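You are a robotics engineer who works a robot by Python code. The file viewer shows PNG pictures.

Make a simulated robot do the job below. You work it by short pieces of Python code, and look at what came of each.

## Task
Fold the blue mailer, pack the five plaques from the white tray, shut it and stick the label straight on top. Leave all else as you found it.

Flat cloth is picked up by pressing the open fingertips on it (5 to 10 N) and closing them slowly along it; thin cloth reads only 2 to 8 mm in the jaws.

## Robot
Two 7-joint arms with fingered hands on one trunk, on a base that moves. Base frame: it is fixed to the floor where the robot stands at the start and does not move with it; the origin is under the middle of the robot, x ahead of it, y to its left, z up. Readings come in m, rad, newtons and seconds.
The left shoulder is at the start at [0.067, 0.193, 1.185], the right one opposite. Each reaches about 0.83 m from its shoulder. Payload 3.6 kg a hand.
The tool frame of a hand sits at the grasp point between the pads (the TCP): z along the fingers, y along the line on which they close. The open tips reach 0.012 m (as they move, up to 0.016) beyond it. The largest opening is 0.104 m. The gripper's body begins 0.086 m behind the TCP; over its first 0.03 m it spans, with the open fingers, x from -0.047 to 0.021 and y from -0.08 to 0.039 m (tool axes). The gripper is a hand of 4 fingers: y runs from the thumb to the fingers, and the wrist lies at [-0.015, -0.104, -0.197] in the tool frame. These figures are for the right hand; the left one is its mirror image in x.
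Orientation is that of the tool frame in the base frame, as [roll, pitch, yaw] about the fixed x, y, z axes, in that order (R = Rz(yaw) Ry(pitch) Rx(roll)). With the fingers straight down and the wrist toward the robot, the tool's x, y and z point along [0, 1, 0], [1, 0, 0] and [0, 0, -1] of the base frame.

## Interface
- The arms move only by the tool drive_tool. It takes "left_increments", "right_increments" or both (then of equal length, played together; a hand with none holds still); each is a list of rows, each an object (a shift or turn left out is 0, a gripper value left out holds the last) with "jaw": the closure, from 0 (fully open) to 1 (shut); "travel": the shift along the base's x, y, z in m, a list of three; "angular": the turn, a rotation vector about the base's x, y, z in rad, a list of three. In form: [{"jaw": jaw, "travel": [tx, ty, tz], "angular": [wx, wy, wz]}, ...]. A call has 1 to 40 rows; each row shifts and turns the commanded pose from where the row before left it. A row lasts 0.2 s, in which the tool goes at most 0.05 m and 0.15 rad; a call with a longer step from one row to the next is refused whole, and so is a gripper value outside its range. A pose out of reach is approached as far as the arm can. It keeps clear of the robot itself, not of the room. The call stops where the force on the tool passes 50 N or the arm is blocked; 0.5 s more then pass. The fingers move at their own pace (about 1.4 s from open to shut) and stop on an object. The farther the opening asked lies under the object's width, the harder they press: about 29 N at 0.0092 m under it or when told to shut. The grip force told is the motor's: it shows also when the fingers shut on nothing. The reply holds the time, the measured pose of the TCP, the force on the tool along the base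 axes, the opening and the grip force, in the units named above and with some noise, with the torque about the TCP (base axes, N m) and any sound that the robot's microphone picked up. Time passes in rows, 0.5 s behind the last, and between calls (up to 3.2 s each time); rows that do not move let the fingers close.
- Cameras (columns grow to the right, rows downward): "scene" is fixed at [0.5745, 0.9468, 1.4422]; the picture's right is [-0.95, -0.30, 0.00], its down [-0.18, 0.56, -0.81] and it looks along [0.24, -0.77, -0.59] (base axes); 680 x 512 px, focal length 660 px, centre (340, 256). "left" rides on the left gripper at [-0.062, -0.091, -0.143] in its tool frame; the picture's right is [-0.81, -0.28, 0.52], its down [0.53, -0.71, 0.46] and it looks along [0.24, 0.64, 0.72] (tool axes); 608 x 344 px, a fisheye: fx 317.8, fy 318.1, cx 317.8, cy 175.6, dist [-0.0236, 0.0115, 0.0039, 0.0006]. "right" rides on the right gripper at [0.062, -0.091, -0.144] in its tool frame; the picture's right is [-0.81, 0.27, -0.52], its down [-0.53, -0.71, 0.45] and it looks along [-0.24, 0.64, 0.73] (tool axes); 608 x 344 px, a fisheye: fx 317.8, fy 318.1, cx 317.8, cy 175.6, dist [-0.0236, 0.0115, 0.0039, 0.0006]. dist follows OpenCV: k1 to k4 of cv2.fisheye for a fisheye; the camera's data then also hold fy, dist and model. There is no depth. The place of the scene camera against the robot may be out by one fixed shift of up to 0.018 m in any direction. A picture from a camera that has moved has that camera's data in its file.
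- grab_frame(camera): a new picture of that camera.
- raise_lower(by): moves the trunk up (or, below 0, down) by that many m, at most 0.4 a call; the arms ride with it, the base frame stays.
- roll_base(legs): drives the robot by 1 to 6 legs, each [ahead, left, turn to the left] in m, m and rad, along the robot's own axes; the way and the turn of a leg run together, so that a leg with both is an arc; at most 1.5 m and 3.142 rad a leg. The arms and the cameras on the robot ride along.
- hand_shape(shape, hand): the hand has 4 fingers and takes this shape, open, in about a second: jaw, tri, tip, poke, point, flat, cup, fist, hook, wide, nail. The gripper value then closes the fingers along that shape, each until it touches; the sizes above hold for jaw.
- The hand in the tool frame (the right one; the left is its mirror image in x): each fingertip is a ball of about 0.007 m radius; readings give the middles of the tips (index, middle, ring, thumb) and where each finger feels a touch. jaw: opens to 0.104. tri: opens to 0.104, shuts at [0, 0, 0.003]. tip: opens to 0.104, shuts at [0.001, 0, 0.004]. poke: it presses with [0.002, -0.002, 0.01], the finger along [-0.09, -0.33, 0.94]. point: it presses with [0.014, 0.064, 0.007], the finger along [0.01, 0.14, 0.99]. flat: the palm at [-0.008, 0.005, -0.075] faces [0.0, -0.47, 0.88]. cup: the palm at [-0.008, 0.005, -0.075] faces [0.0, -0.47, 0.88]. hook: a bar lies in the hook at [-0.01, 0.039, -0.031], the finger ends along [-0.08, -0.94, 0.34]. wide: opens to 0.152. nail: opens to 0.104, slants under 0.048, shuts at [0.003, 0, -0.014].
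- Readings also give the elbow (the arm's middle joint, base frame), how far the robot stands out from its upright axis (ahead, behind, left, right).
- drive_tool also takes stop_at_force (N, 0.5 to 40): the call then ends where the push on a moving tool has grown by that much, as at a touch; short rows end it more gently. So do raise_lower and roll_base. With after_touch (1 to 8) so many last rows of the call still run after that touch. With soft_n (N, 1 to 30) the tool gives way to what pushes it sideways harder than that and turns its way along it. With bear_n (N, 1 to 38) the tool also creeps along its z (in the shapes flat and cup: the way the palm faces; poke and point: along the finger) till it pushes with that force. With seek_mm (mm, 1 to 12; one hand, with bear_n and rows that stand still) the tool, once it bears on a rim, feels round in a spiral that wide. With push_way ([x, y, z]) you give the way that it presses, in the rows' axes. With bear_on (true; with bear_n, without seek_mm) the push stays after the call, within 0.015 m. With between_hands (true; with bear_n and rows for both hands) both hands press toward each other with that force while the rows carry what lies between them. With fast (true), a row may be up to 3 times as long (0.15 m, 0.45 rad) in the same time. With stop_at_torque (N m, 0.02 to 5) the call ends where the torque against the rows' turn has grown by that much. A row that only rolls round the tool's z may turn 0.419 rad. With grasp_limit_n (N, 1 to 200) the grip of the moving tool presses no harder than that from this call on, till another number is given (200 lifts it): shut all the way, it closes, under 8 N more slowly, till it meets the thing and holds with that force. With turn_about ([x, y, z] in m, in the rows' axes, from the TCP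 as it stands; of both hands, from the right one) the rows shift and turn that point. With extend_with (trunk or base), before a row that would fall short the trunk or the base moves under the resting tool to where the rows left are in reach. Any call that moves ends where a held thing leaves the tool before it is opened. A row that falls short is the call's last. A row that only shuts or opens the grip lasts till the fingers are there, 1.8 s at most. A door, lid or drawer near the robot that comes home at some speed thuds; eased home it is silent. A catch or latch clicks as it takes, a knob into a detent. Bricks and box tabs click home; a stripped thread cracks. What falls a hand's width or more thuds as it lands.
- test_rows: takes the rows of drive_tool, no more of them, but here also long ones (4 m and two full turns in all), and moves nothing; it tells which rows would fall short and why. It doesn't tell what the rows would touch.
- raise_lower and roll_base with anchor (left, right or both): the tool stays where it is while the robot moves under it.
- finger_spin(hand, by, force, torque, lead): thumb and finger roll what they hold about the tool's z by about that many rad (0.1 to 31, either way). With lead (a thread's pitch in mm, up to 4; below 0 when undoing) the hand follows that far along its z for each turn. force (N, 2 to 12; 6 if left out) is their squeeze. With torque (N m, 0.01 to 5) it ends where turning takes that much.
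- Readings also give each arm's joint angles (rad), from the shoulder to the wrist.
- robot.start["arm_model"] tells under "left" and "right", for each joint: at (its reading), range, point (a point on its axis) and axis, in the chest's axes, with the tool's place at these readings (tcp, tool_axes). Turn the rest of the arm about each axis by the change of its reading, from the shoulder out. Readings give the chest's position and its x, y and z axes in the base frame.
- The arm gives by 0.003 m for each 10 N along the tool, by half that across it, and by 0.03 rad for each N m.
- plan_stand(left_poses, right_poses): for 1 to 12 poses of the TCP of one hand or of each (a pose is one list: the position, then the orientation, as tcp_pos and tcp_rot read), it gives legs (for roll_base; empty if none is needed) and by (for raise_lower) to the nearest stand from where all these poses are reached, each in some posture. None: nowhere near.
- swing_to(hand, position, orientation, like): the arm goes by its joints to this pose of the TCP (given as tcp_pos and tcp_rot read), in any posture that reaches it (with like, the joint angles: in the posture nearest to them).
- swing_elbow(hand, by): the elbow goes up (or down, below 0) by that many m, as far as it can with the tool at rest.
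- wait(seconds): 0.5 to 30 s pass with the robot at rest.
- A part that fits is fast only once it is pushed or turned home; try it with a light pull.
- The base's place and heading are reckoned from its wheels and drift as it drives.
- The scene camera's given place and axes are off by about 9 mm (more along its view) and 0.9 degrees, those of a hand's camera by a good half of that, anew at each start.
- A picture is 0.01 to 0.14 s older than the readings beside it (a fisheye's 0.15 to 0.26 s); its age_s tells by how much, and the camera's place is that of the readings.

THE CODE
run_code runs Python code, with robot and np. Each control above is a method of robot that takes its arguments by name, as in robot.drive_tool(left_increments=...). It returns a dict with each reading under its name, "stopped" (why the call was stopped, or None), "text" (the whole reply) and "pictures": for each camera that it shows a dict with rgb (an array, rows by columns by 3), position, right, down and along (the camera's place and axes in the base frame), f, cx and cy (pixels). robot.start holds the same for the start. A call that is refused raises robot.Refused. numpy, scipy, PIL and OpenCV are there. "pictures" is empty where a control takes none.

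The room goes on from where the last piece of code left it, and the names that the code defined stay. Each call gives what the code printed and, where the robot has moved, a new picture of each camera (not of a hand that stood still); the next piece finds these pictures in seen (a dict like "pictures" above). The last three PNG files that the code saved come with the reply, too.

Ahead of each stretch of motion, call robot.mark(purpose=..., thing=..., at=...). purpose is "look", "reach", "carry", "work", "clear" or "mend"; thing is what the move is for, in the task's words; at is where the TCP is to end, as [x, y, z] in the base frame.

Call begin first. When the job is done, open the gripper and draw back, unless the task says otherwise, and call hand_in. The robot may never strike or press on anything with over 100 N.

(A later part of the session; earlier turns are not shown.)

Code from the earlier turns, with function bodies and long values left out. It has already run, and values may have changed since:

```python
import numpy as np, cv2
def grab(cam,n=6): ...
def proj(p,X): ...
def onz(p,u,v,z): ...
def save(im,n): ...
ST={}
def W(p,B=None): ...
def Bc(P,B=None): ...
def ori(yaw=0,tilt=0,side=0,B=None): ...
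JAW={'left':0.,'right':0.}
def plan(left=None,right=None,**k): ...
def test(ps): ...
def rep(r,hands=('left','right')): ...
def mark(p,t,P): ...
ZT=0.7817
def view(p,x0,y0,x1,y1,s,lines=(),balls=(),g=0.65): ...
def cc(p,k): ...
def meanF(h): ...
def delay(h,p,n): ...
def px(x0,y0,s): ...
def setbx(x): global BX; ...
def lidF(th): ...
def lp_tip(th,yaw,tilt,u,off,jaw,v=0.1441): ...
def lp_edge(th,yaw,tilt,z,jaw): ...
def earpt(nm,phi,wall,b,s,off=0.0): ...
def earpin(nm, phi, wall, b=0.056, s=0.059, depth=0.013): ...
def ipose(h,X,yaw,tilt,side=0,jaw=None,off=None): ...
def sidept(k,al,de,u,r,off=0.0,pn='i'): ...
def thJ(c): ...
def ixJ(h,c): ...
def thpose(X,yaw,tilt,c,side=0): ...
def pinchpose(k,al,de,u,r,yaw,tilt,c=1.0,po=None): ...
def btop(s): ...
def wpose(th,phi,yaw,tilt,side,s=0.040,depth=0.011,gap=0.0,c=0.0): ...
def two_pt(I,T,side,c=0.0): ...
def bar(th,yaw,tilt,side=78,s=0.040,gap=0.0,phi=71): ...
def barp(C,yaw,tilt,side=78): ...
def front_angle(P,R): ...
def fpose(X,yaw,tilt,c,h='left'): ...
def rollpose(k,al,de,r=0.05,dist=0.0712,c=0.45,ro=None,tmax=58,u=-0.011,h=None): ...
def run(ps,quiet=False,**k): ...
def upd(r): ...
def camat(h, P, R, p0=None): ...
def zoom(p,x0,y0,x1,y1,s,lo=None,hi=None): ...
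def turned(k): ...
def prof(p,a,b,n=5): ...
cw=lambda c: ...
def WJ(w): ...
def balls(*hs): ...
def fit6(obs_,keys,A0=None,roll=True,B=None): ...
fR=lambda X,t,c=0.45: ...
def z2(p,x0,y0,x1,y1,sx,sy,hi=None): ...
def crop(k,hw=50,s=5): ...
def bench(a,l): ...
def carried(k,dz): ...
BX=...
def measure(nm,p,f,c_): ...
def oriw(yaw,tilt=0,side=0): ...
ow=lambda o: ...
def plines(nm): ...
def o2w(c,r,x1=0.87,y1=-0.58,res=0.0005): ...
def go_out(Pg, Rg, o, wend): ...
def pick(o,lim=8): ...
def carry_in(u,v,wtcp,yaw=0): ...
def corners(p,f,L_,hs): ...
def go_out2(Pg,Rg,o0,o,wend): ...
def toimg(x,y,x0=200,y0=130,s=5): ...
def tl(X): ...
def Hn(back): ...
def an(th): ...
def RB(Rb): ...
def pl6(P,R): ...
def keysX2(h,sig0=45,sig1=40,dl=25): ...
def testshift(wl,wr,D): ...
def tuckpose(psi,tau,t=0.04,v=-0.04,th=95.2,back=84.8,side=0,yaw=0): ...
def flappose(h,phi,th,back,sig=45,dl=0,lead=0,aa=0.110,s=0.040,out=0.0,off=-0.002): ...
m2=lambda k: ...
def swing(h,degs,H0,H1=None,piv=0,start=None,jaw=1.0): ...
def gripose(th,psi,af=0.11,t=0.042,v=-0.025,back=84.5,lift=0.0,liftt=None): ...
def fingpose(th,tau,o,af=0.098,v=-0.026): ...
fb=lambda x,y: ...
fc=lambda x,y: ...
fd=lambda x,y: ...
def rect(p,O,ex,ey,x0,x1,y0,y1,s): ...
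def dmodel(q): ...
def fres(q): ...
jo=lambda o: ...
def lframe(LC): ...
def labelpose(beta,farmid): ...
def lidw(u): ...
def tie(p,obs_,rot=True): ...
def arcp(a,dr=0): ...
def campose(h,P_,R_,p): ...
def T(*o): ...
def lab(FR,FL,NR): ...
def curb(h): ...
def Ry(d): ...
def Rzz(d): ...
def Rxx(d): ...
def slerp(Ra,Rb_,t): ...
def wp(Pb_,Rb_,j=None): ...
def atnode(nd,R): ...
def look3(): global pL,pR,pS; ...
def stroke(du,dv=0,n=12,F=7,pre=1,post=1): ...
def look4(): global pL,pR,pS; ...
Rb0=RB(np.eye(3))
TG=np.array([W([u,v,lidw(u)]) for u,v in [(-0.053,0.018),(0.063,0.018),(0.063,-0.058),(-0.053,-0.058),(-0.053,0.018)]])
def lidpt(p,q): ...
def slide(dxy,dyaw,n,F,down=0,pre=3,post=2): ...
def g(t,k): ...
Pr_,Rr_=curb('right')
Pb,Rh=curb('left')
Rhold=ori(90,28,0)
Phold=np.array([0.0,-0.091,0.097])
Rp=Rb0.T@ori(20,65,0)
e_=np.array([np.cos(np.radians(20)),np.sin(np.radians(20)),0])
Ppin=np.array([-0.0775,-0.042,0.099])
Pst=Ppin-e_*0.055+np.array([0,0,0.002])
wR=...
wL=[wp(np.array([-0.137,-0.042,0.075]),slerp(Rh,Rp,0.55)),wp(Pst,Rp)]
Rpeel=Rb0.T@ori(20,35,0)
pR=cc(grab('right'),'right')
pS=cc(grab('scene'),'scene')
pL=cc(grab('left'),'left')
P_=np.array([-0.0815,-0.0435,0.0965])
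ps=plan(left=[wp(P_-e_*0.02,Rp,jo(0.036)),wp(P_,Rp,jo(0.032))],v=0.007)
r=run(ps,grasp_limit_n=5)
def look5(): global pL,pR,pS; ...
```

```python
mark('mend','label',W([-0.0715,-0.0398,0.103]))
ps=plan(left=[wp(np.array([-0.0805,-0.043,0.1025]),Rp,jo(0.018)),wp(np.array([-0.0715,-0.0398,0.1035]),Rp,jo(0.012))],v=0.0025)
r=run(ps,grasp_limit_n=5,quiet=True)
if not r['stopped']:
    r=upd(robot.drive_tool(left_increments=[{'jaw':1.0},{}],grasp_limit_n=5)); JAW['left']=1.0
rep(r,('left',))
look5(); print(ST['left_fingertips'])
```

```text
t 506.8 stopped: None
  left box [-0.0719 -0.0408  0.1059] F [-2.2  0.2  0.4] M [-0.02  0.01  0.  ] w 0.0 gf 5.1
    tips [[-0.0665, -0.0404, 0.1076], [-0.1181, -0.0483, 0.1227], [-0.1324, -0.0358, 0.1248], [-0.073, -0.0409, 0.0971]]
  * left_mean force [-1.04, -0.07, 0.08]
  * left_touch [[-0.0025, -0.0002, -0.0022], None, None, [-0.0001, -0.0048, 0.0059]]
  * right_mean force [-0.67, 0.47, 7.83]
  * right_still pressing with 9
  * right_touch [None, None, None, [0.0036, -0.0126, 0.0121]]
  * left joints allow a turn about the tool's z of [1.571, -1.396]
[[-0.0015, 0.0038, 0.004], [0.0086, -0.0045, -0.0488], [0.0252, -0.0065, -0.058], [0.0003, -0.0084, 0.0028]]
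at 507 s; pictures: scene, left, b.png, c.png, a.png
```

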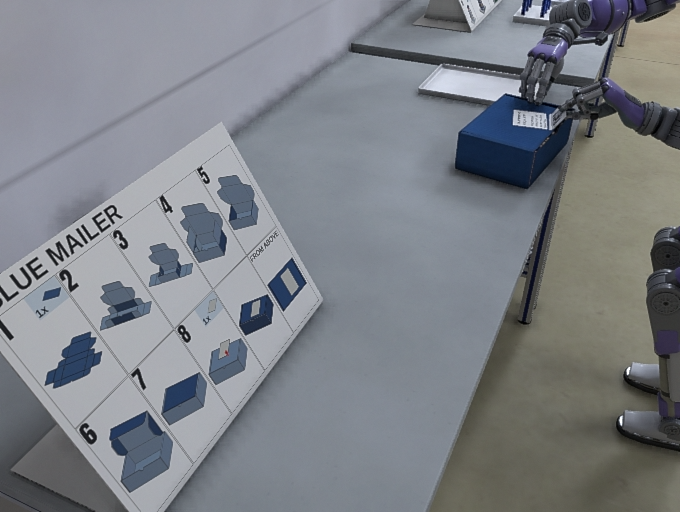

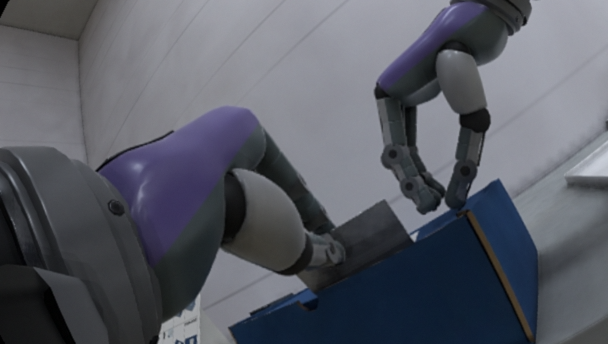

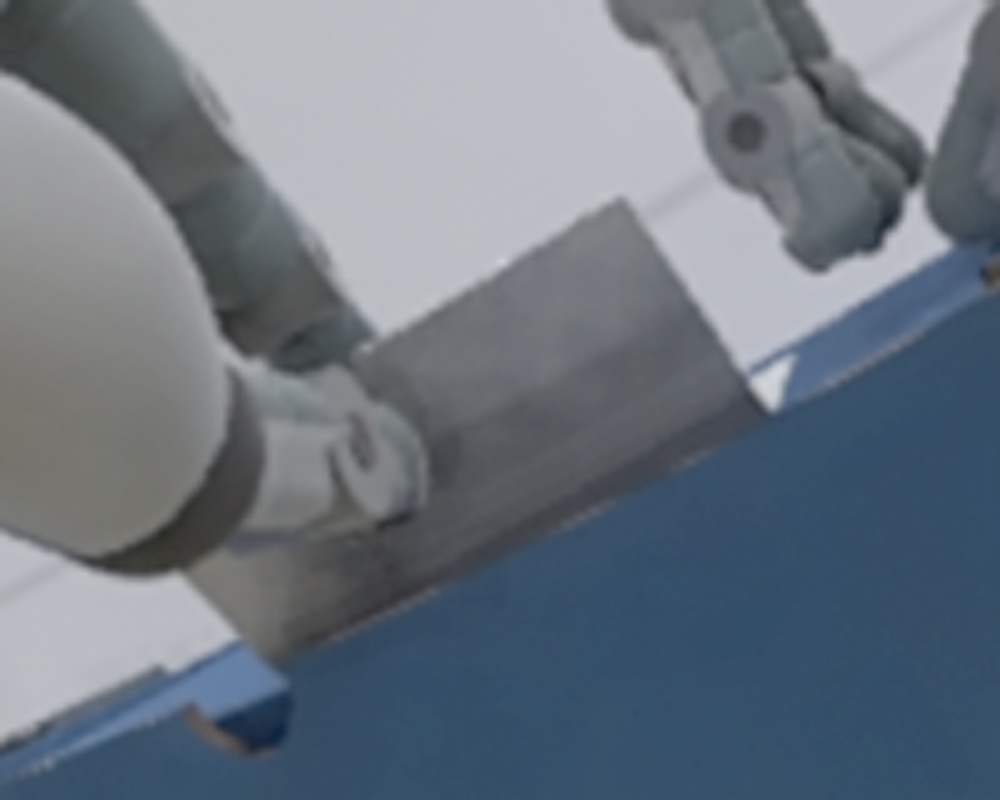

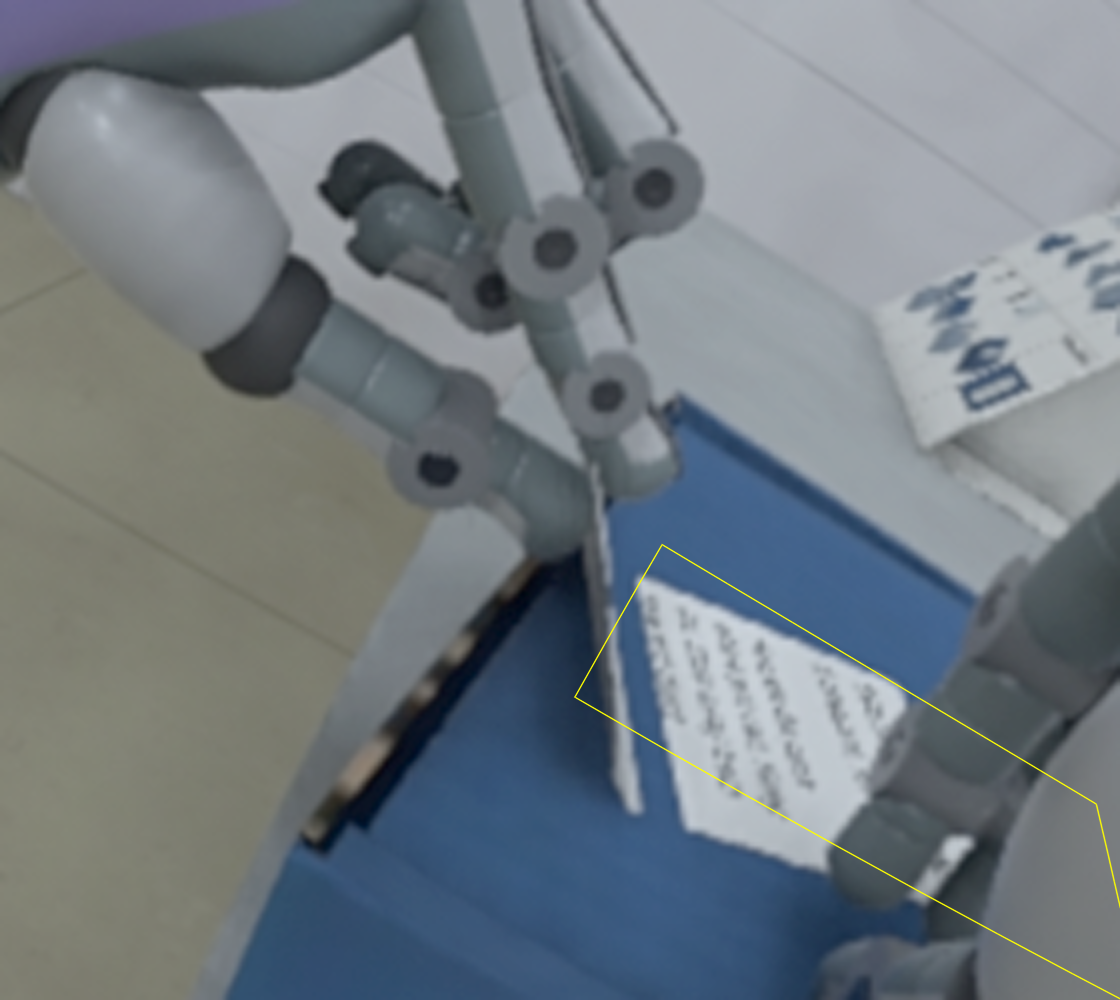

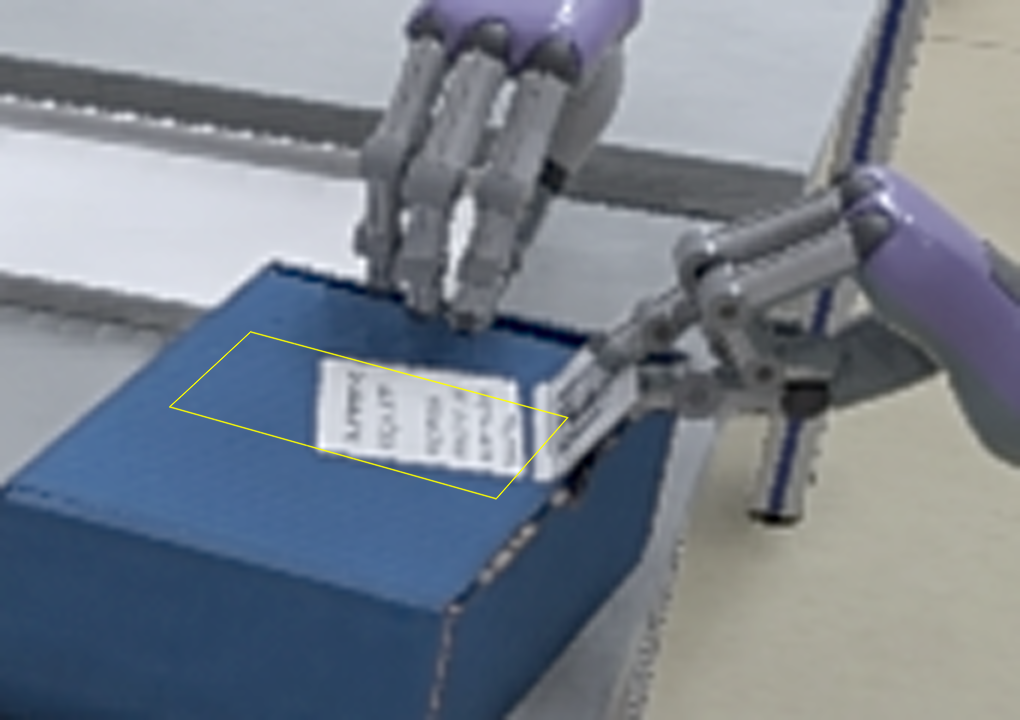

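```python
a=px(90,0,4); b=px(260,160,5); s_=px(460,50,6)
r1=T((pL,b(622,198)),(pS,s_(590,348))); print('near right',Bc(r1[0]).round(4),r1[1], proj(pR,r1[0]))
r2=T((pR,a(595,468)),(pS,s_(635,400))); print('near left',Bc(r2[0]).round(4),r2[1])
Pb,Rh=curb('left')
for X in (r1[0],r2[0]): print('tool',(Rh.T@(Bc(X)-Pb)).round(4))
print('fold right',lidpt(pR,a(638,812)).round(4),lidpt(pR,a(688,828)).round(4),'left',lidpt(pR,a(638,578)).round(4))
save(view(pR,190,80,290,220,8,balls=balls('left')),'c.png')
save(view(pL,300,200,400,290,10,balls=balls('left'),g=0.5),'b.png')
```

```text
near right [-0.0516 -0.076   0.1013] [0.0064, 0.0064] [249.0455 155.6573]
near left [-0.0754 -0.0313  0.0994] [0.0044, 0.0044]
tool [-0.04   -0.0012  0.0085]
tool [ 0.0101 -0.0059  0.0027]
fold right [-0.0365 -0.0785  0.0765] [-0.0284 -0.0755  0.0768] left [-0.0538 -0.0039  0.0757]
at 507 s; pictures: c.png, b.png
```

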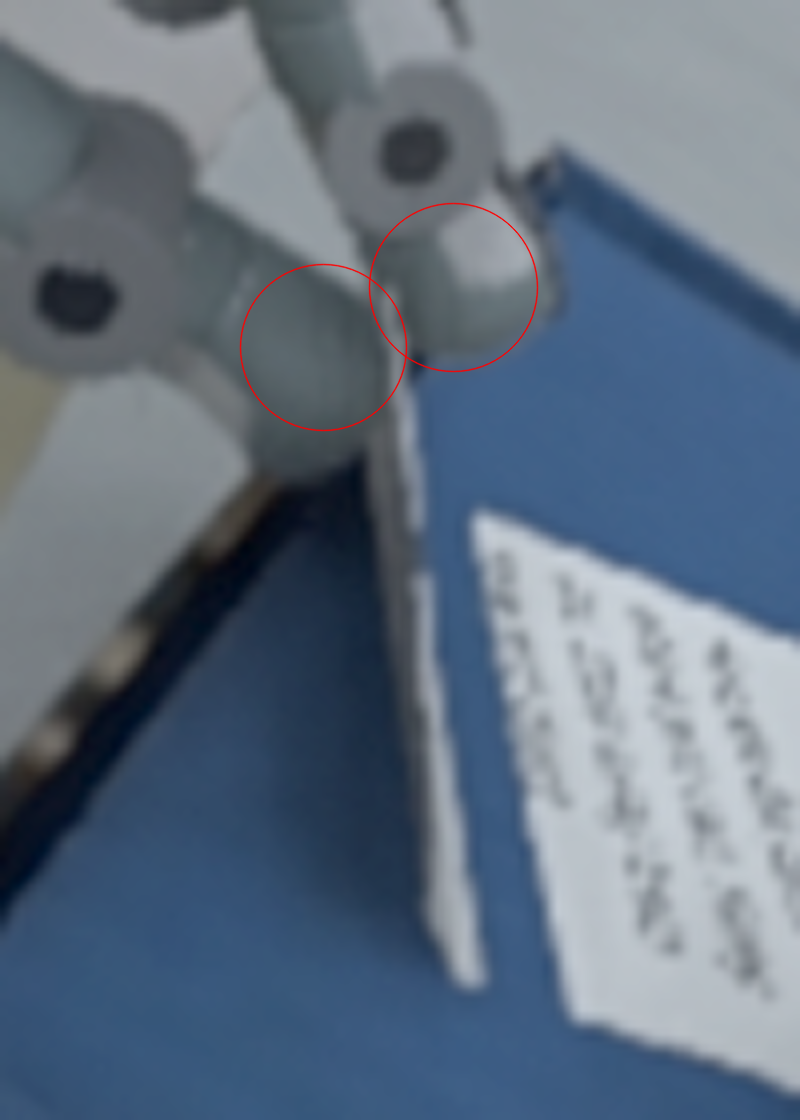

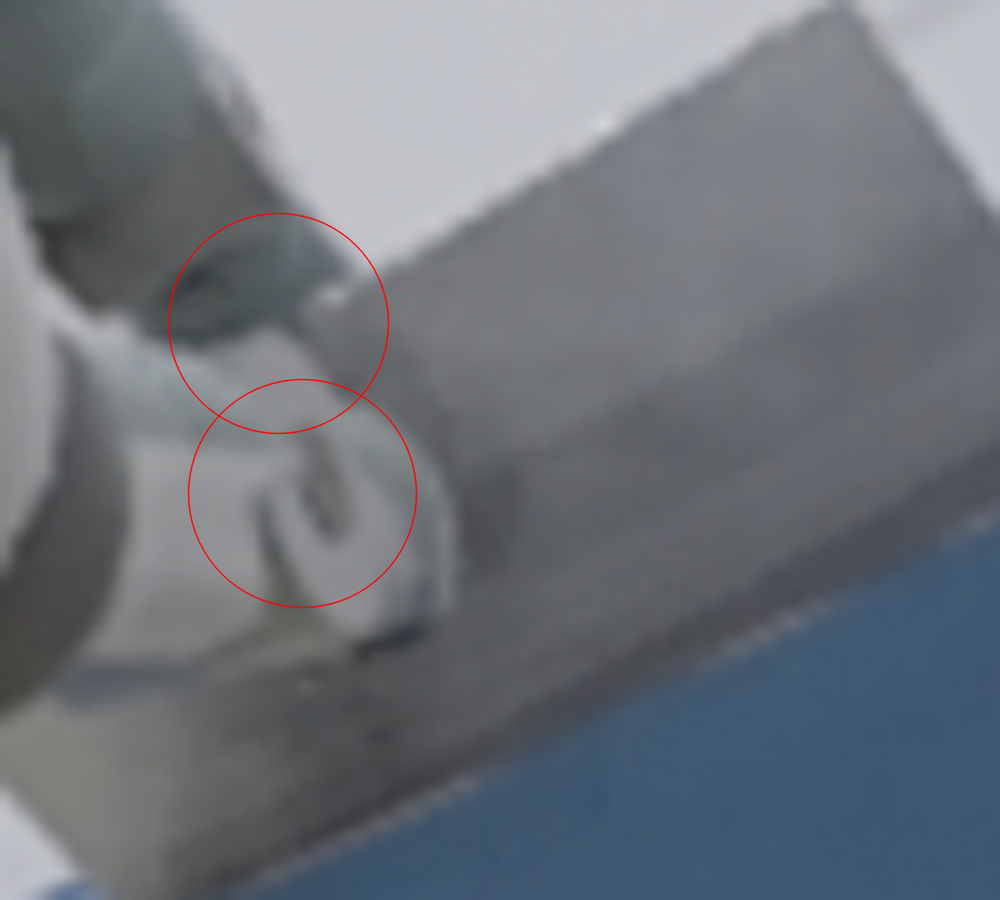

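```python
Pb,Rh=curb('left'); pin_t=np.array([-0.0005,-0.0023,0.0035]); node_t=pin_t
n0=Pb+Rh@pin_t; print(n0)
up=np.array([0,0,1.0])
Ra=Rb0.T@ori(20,53,0); Rb_=Rb0.T@ori(20,45,0)
na=n0+e_*0.012+up*0.008; nb=n0+e_*0.027+up*0.027
mark('mend','label',W(atnode(nb,Rb_)))
ps=plan(left=[wp(atnode(na,Ra),Ra),wp(atnode(nb,Rb_),Rb_)],v=0.004,w=0.05); test(ps)
r=run(ps,stop_at_force=5)
look5(); print(ST['left_fingertips'],ST['right_force'])
```

```text
[-0.0697 -0.0405  0.1023]
{'left': 12} every row is in reach
left fingertips at the last pose, as now bent (base frame): [[0.55, -0.378, 0.915], [0.506, -0.371, 0.947], [0.496, -0.356, 0.951], [0.54, -0.377, 0.906]]
t 509.6 stopped: None
  left box [-0.0465 -0.0301  0.1342] F [-2.6 -1.4  2.4] M [-0.01  0.05  0.03] w 0.0 gf 5.0
    tips [[-0.0387, -0.0275, 0.1346], [-0.0887, -0.0368, 0.1726], [-0.1, -0.0241, 0.1761], [-0.0503, -0.0311, 0.1263]]
  * left_touch [[-0.0021, 0.0027, -0.0008], None, None, [0.0003, -0.0049, 0.007]]
  * right_still pressing with 9
  * right_touch [None, None, None, [0.0038, -0.0133, 0.0121]]
  * left joints allow a turn about the tool's z of [0.349, -1.047]
[[-0.0003, 0.0061, 0.0055], [0.0086, -0.0026, -0.0568], [0.0244, -0.0046, -0.0636], [0.0003, -0.0084, 0.0028]] [2.1, 0.1, 8.7]
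at 510 s; pictures: scene, left, b.png, c.png, a.png
```

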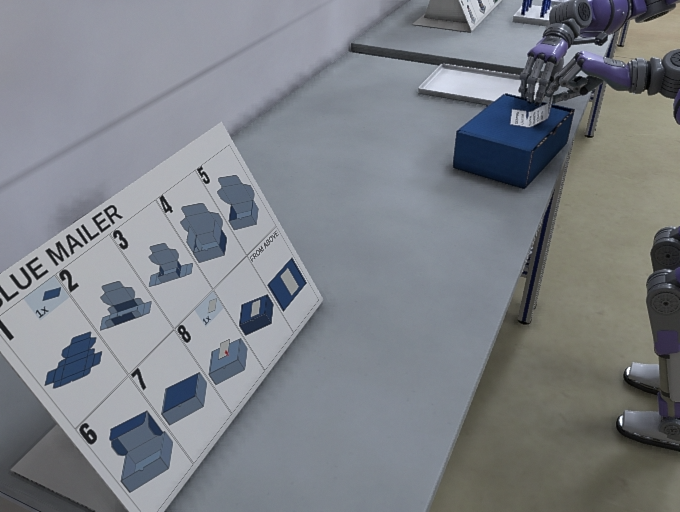

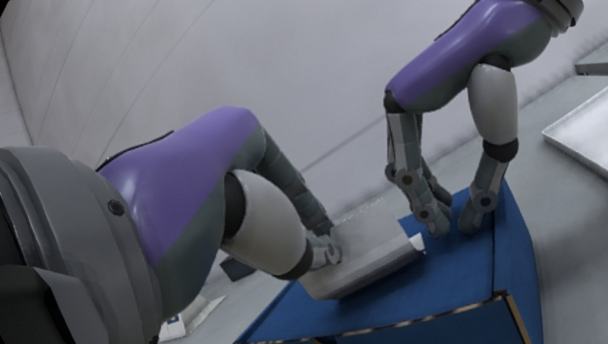

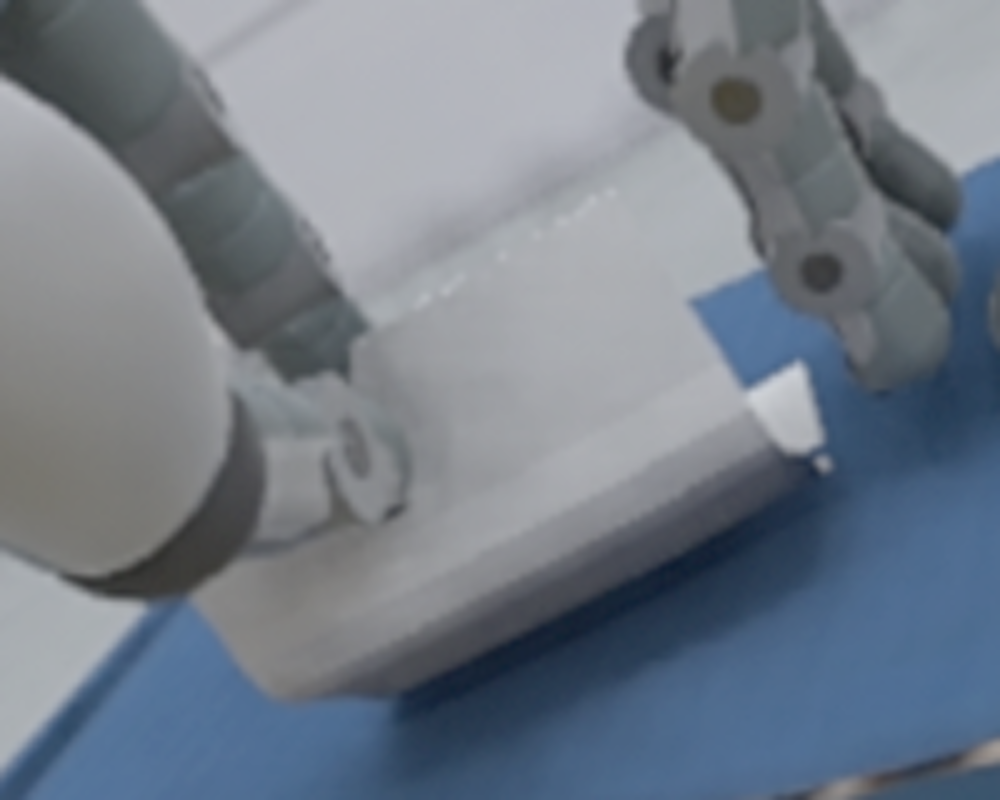

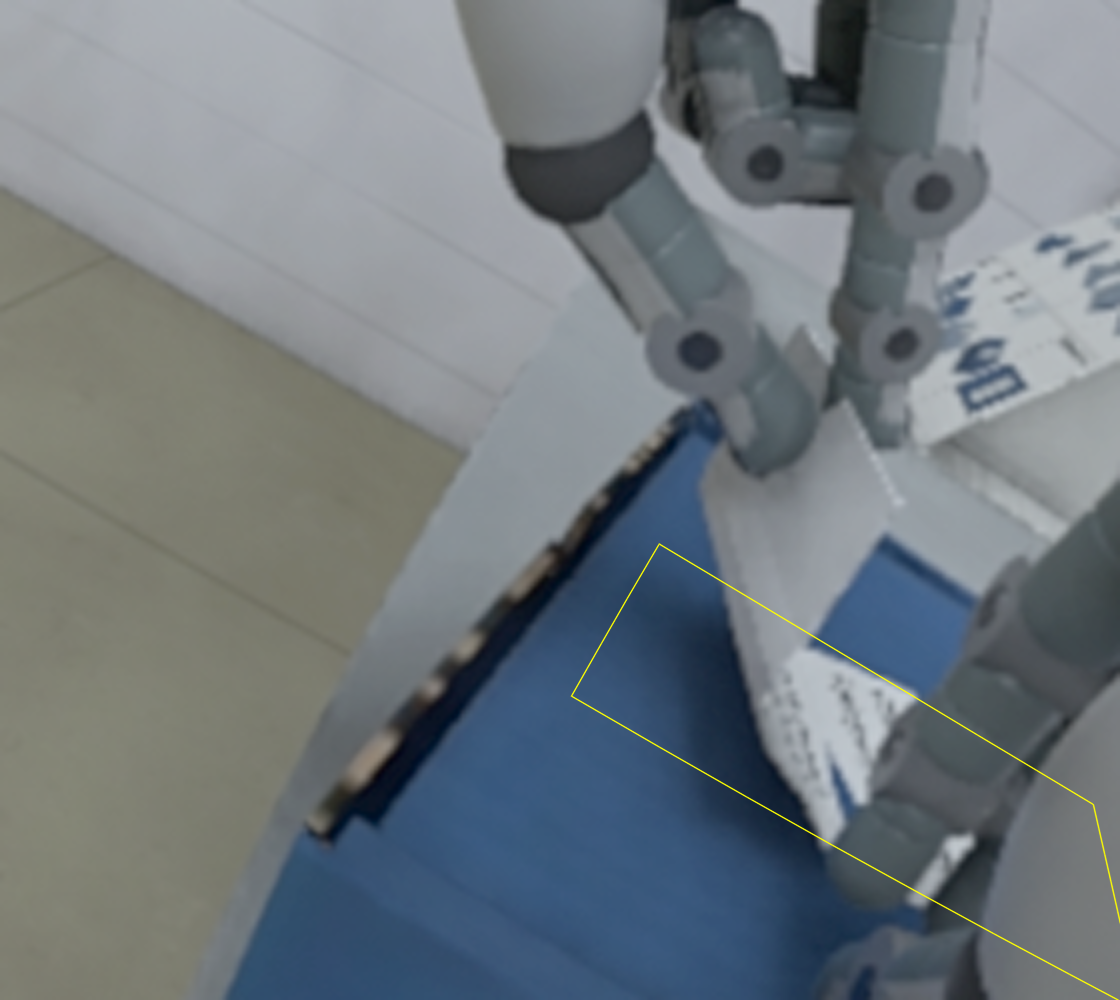

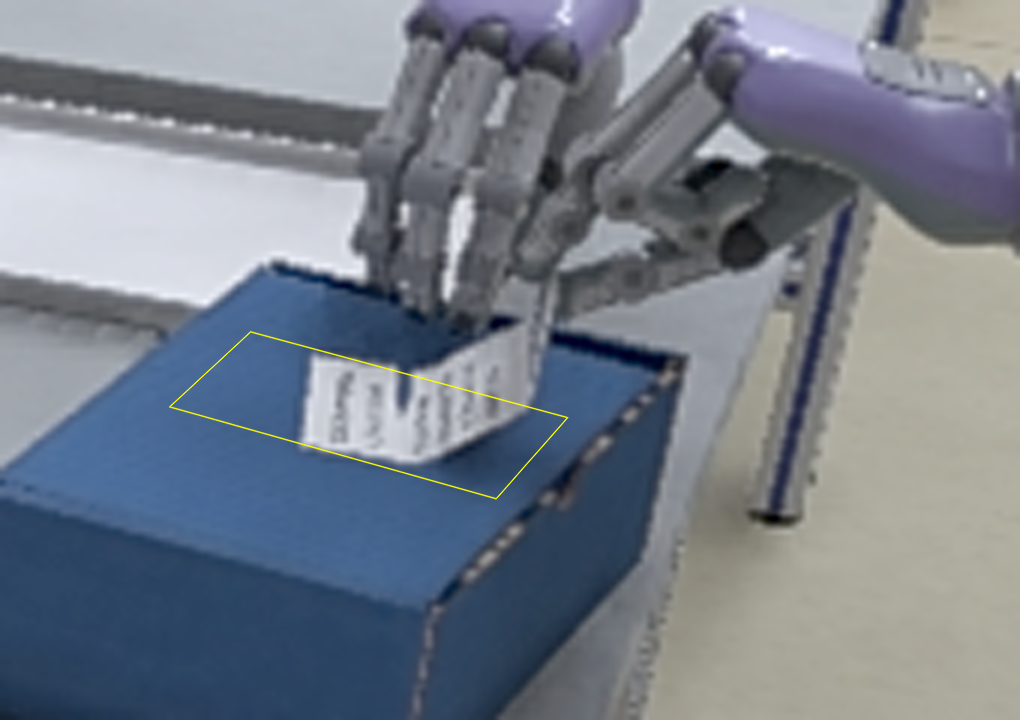

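```python
Pb,Rh=curb('left'); n0=Pb+Rh@pin_t; print(n0)
Ra=Rb0.T@ori(20,55,0); Rb_=Rb0.T@ori(20,62,0)
na=n0+e_*0.001+up*0.012; nb=n0+e_*0.007+up*0.034
mark('mend','label',W(atnode(nb,Rb_)))
ps=plan(left=[wp(atnode(na,Ra),Ra),wp(atnode(nb,Rb_),Rb_)],v=0.004,w=0.05)
r=run(ps,stop_at_force=7)
look5(); print(ST['left_fingertips'],ST['right_force'])
```

```text
[-0.0455 -0.0302  0.1301]
t 512.3 stopped: None
  left box [-0.039  -0.0278  0.168 ] F [0.6 0.8 0. ] M [ 0.    0.03 -0.02] w 0.0 gf 5.6
    tips [[-0.0336, -0.0275, 0.1703], [-0.0904, -0.0372, 0.1921], [-0.1023, -0.0247, 0.1935], [-0.0392, -0.0296, 0.1598]]
  * left_touch [[-0.0012, -0.0012, 0.0026], None, None, [-0.001, -0.0011, 0.0039]]
  * right_still pressing with 9
  * right_touch [None, None, None, [0.0051, -0.014, 0.0119]]
  * left joints allow a turn about the tool's z of [0.873, -1.047]
[[-0.0016, 0.0044, 0.0035], [0.0086, -0.0026, -0.0568], [0.0244, -0.0046, -0.0636], [-0.0017, -0.0076, 0.0031]] [-1.8, 0.8, 8.2]
at 512 s; pictures: scene, left, b.png, c.png, a.png
```

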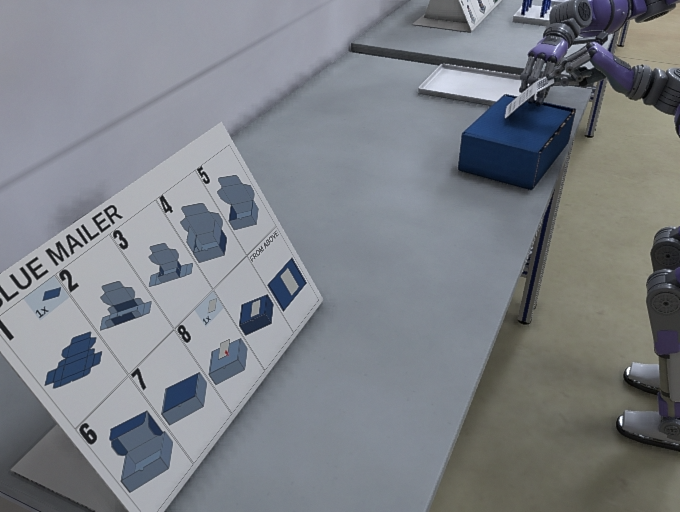

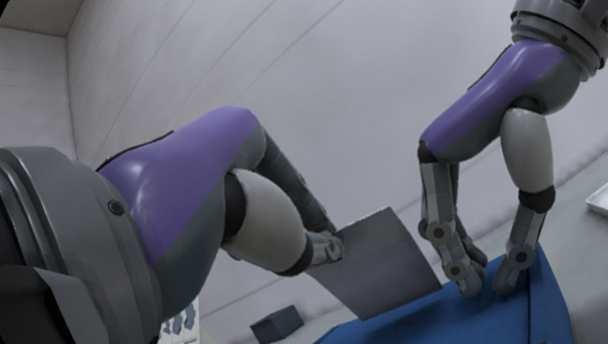

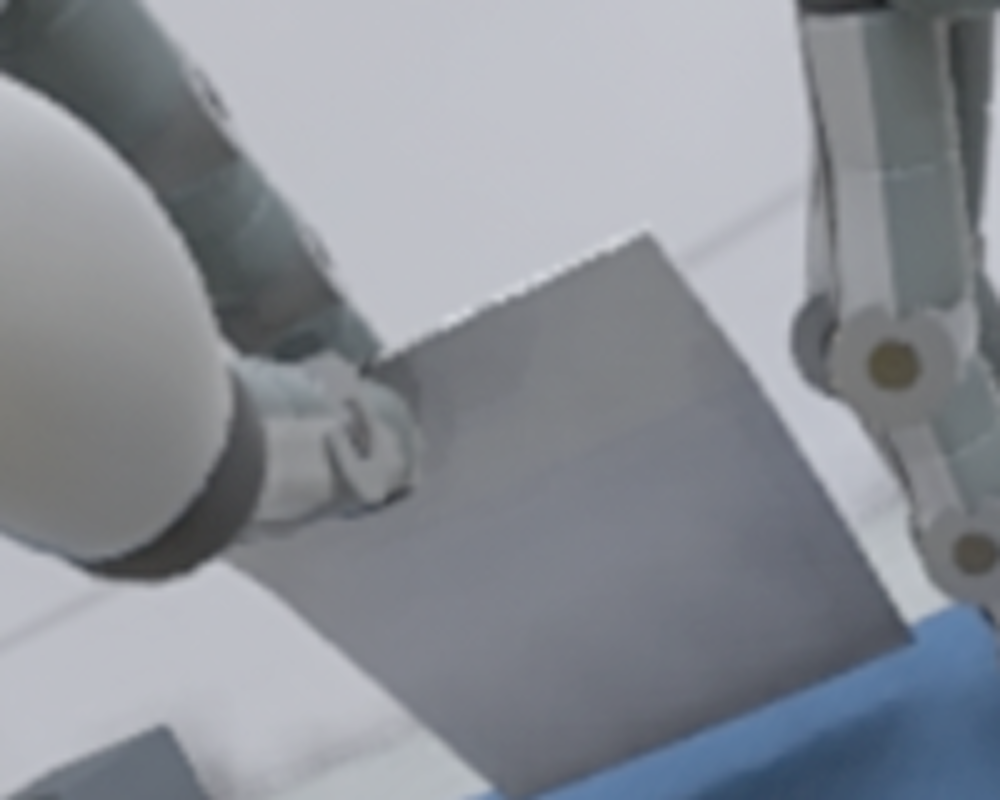

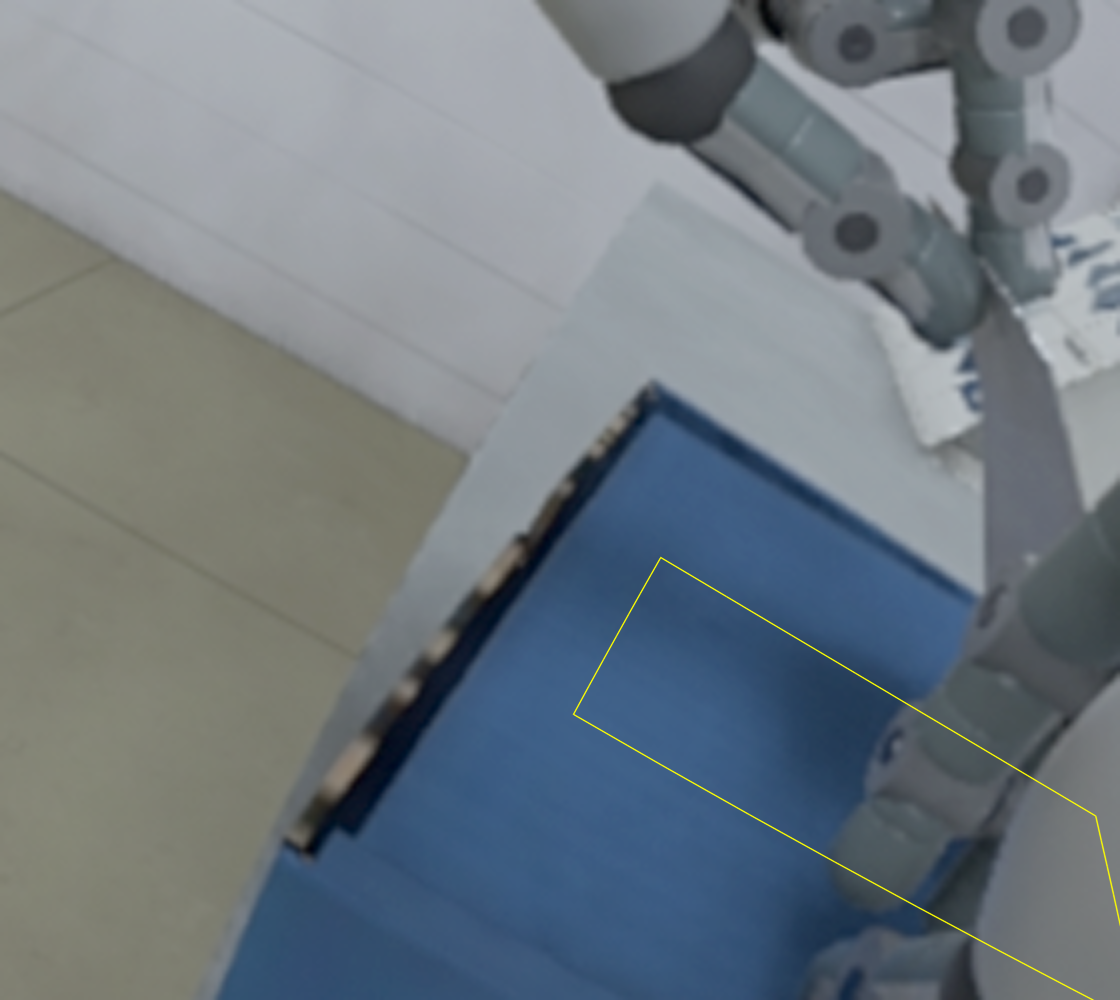

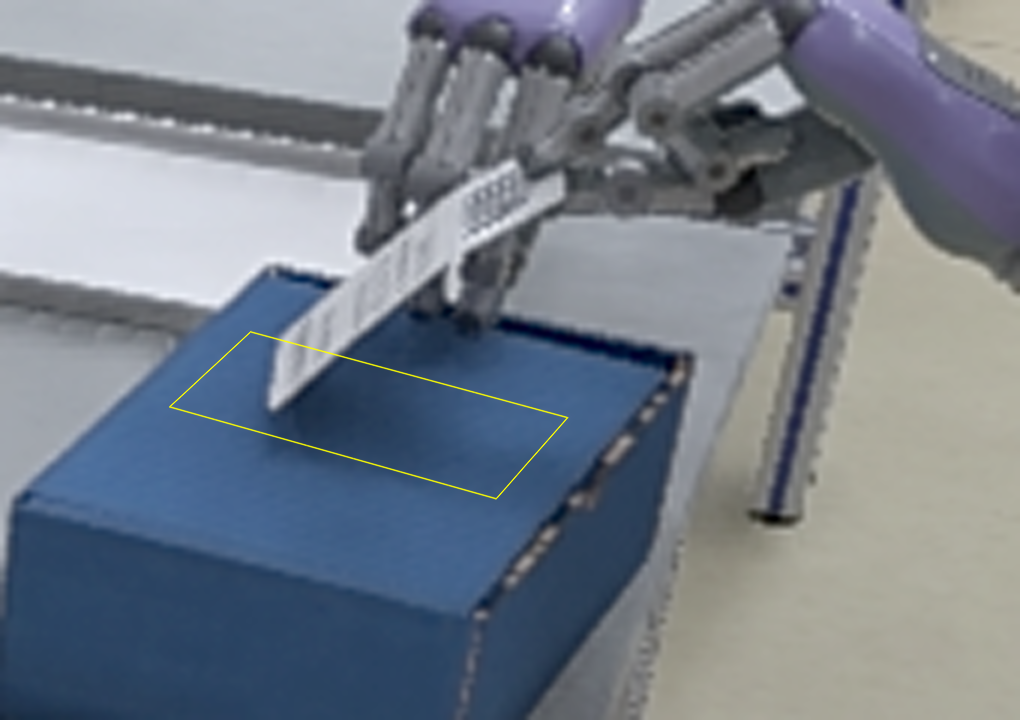

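```python
pS=cc(grab('scene',10),'scene')
save(view(pS,490,60,580,130,12,balls=balls('left')),'a.png')
save(view(pL,280,180,470,344,6,g=0.55),'b.png')
save(view(pR,110,0,430,344,3.5,g=0.55),'c.png')
```

```text
at 512 s; pictures: a.png, b.png, c.png
```

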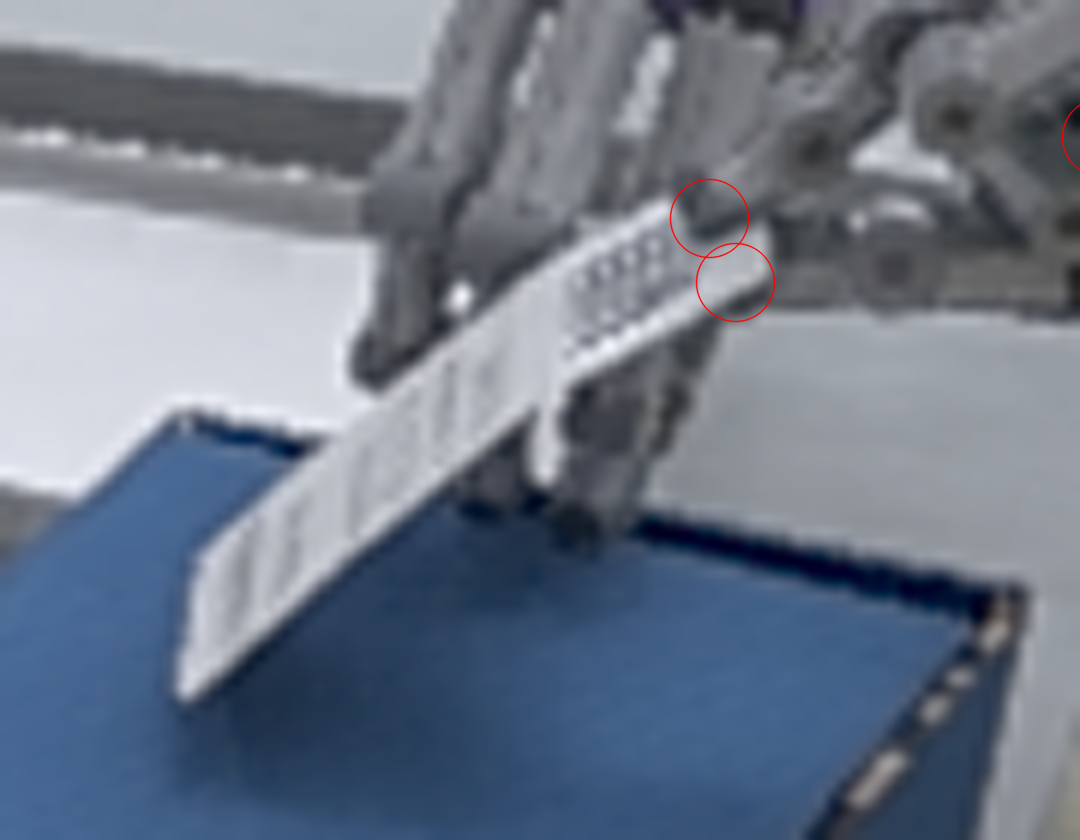

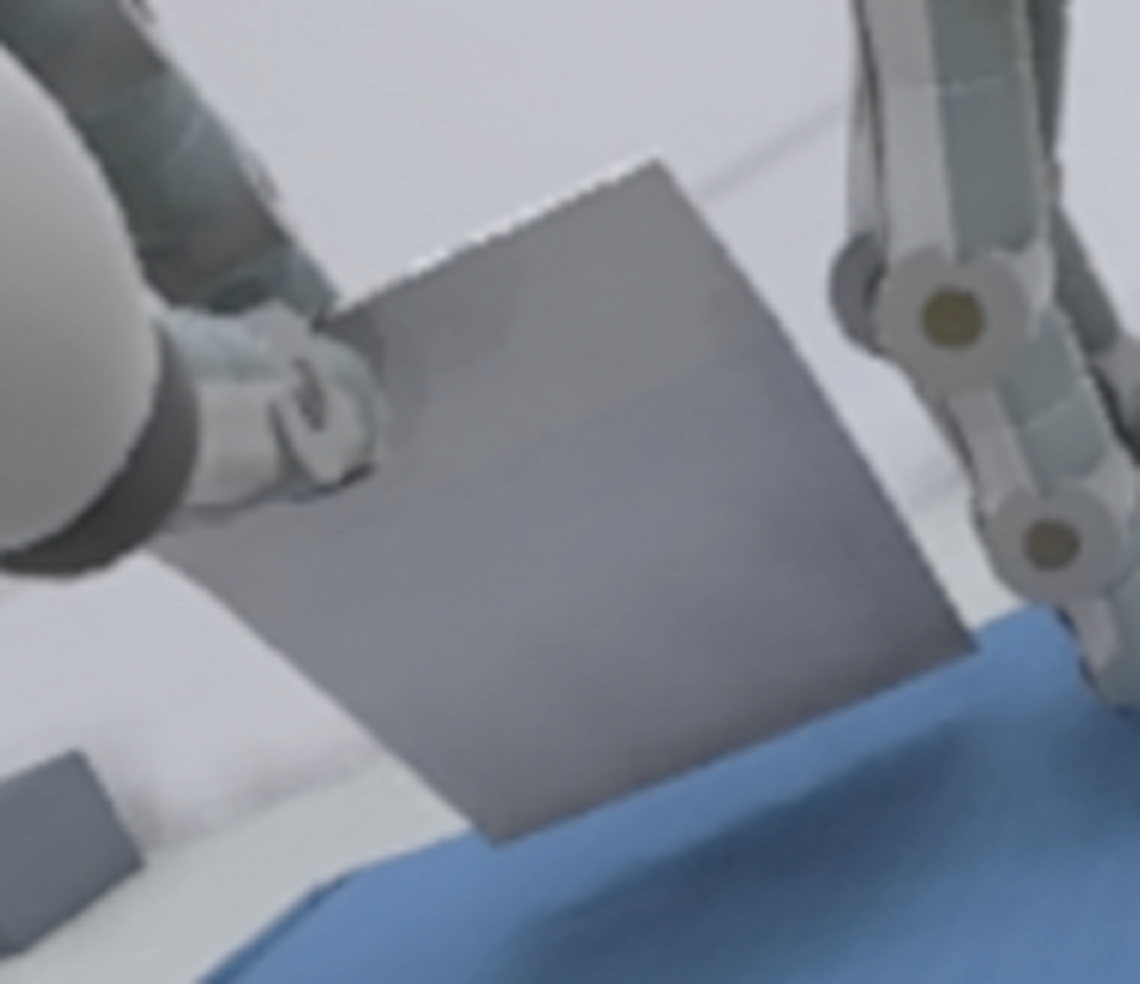

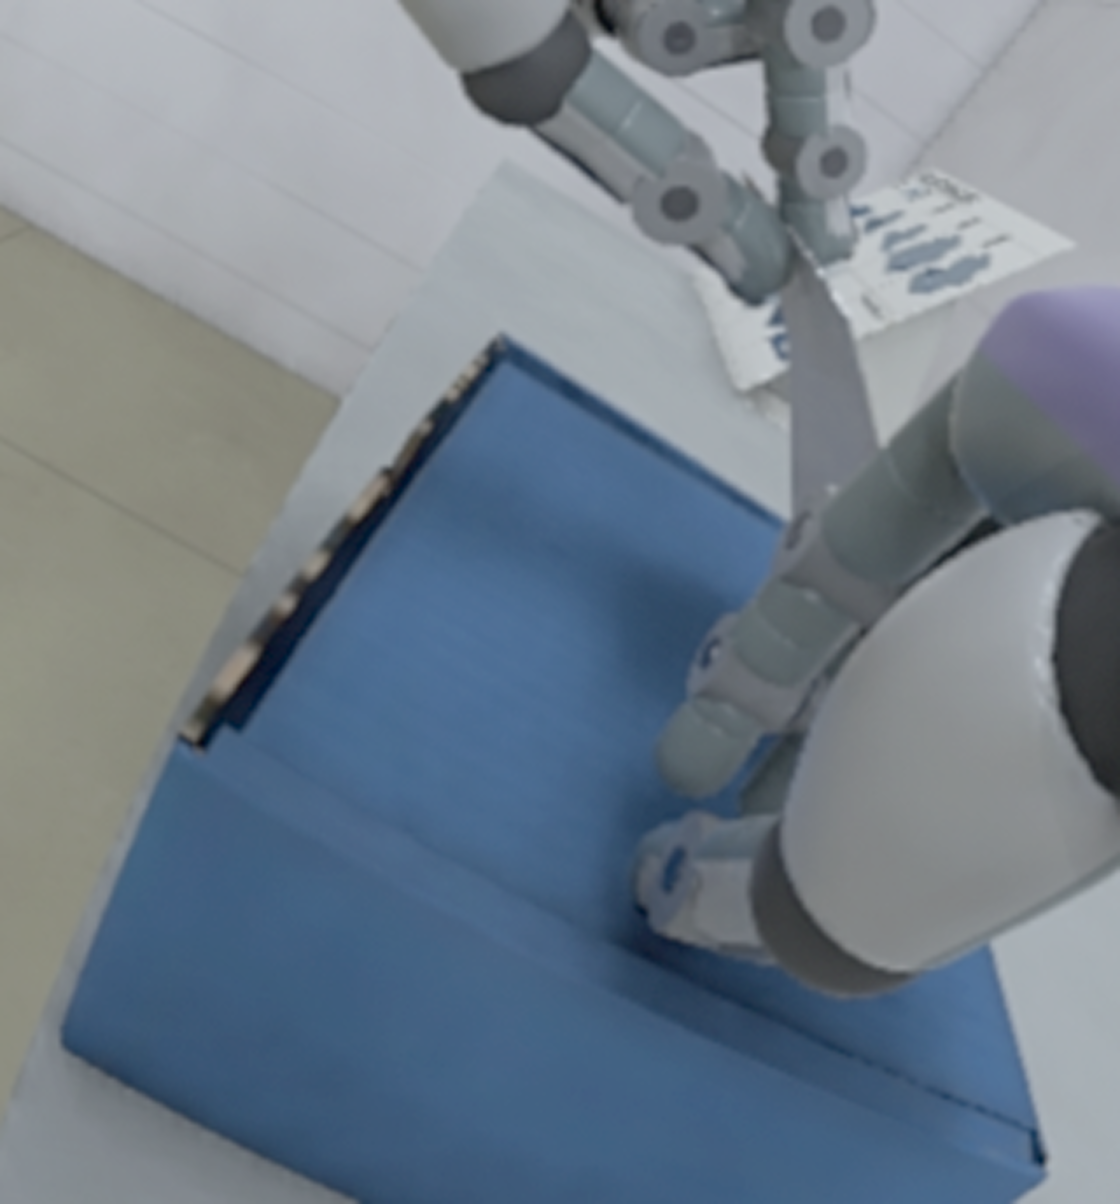

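```python
a=px(110,0,3.5); b=px(280,180,6); s_=px(490,60,12)
res={}
for nm,o in [('far right',[(pS,s_(200,555)),(pL,b(978,650))]),('far left',[(pS,s_(183,705)),(pL,b(496,847))]),('near right',[(pR,a(848,320)),(pL,b(656,155))]),('near left',[(pR,a(745,175)),(pS,s_(772,280))])]:
    r=T(*o); res[nm]=Bc(r[0]); print(nm,Bc(r[0]).round(4),r[1])
M,Rl=lab(res['far right'],res['far left'],res['near right'])
for nm,q,w_ in [('lid front right',(243,728),0.075),('lid front left',(507,365),0.075),('top far right',(1047,1168),0.081),('top front right',(182,742),0.081),('top front left',(502,335),0.081),('bottom front right',(62,1040),0),('bottom right edge',(360,1202),0),('hinge',(990,945),0.081),('bench',(8,1120),0),('bench',(345,400),0),('bench',(505,160),0)]:
    print(nm,Bc(onz(pR,*a(*q),ZT+w_)).round(4))
```

```text
far right [ 0.0458 -0.0395  0.0874] [0.0018, 0.0018]
far left [0.0222 0.0324 0.0927] [0.0012, 0.0012]
near right [-0.0276 -0.0695  0.1652] [0.0002, 0.0002]
near left [-0.0508 -0.0053  0.171 ] [0.0002, 0.0002]
len 0.1111 0.0759 angle 89.9 e1 [ 0.661  0.27  -0.7  ] e2 [-0.31   0.948  0.07 ]
lid front right [-0.0704 -0.1109  0.075 ]
lid front left [-0.0732  0.1052  0.075 ]
top far right [ 0.08   -0.1235  0.081 ]
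top front right [-0.0754 -0.1273  0.081 ]
top front left [-0.0801  0.11    0.081 ]
bottom front right [-0.0753 -0.1259  0.    ]
bottom right edge [-0.0137 -0.1261  0.    ]
hinge [ 0.0796 -0.0635  0.081 ]
bench [-0.0765 -0.1463  0.    ]
bench [-0.1259  0.1859  0.    ]
bench [-0.2384  0.98    0.    ]
at 512 s; pictures: none, as the robot has not moved
```

```python
Pb,Rh=curb('left')
# label and hand in world terms, then refit the box frame
Mw=W(M); Rlw=Rb0@Rl
Cn=W([-0.0025,-0.002,0])[:2]; BX['C']=np.array(Cn); BX['th']=BX['th']+np.radians(0.9); Rb0=RB(np.eye(3))
TG=np.array([W([u,v,lidw(u)]) for u,v in [(-0.053,0.018),(0.063,0.018),(0.063,-0.058),(-0.053,-0.058),(-0.053,0.018)]])
M=Bc(Mw); Rl=Rb0.T@Rlw; Pb,Rh=curb('left')
D=Ry(42)@Rl.T; fm=np.array([0.061,-0.020,lidw(0.061)+0.010])
P1=fm+D@(Pb-M); R1=D@Rh; print(P1.round(4),R1.T.round(2))
Pr_,Rr_=curb('right')
mark('carry','label',W(P1))
ps=plan(left=[wp(Pb+(P1-Pb)*0.25+up*0.002,slerp(Rh,R1,0.25)),wp(P1,R1)],right=[wp(Pr_+np.array([0.004,-0.008,0.022]),Rr_),(W([0.070,-0.152,0.193]),ori(55,0,0))],v=0.02,w=0.09)
test(ps)
r=run(ps)
look3()
```

```text
[-0.0194 -0.0148  0.1649] [[-0.03  1.   -0.07]
 [ 0.42  0.08  0.9 ]
 [ 0.91 -0.01 -0.42]]
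{'left': 11, 'right': 11} every row is in reach
left fingertips at the last pose, as now bent (base frame): [[0.574, -0.373, 0.948], [0.52, -0.348, 0.967], [0.517, -0.331, 0.967], [0.569, -0.372, 0.938]]
right fingertips at the last pose, as now bent (base frame): [[0.626, -0.515, 0.967], [0.637, -0.528, 0.967], [0.648, -0.541, 0.971], [0.613, -0.532, 0.968]]
t 515.5 stopped: None
  left box [-0.0202 -0.0158  0.1649] F [-0.1 -0.8  0. ] M [ 0.02 -0.01  0.02] w 0.0 gf 5.0
    tips [[-0.0151, -0.017, 0.1675], [-0.0729, -0.0074, 0.1863], [-0.0805, 0.0082, 0.1863], [-0.0206, -0.0181, 0.1568]]
  right box [ 0.0707 -0.1539  0.189 ] F [ 0.5 -0.6 -0.3] M [ 0.01 -0.01  0.02] w 0.0069 gf 0.0
    tips [[0.0706, -0.1426, 0.1855], [0.0842, -0.152, 0.1845], [0.0989, -0.1619, 0.1891], [0.0649, -0.163, 0.1861]]
  * left_touch [[-0.0003, -0.0015, 0.0025], None, None, [-0.001, -0.0011, 0.0035]]
  * left joints allow a turn about the tool's z of [4.014, -1.92]
  * right joints allow a turn about the tool's z of [2.793, -2.094]
at 515 s; pictures: scene, right, left, a.png, b.png, c.png
```

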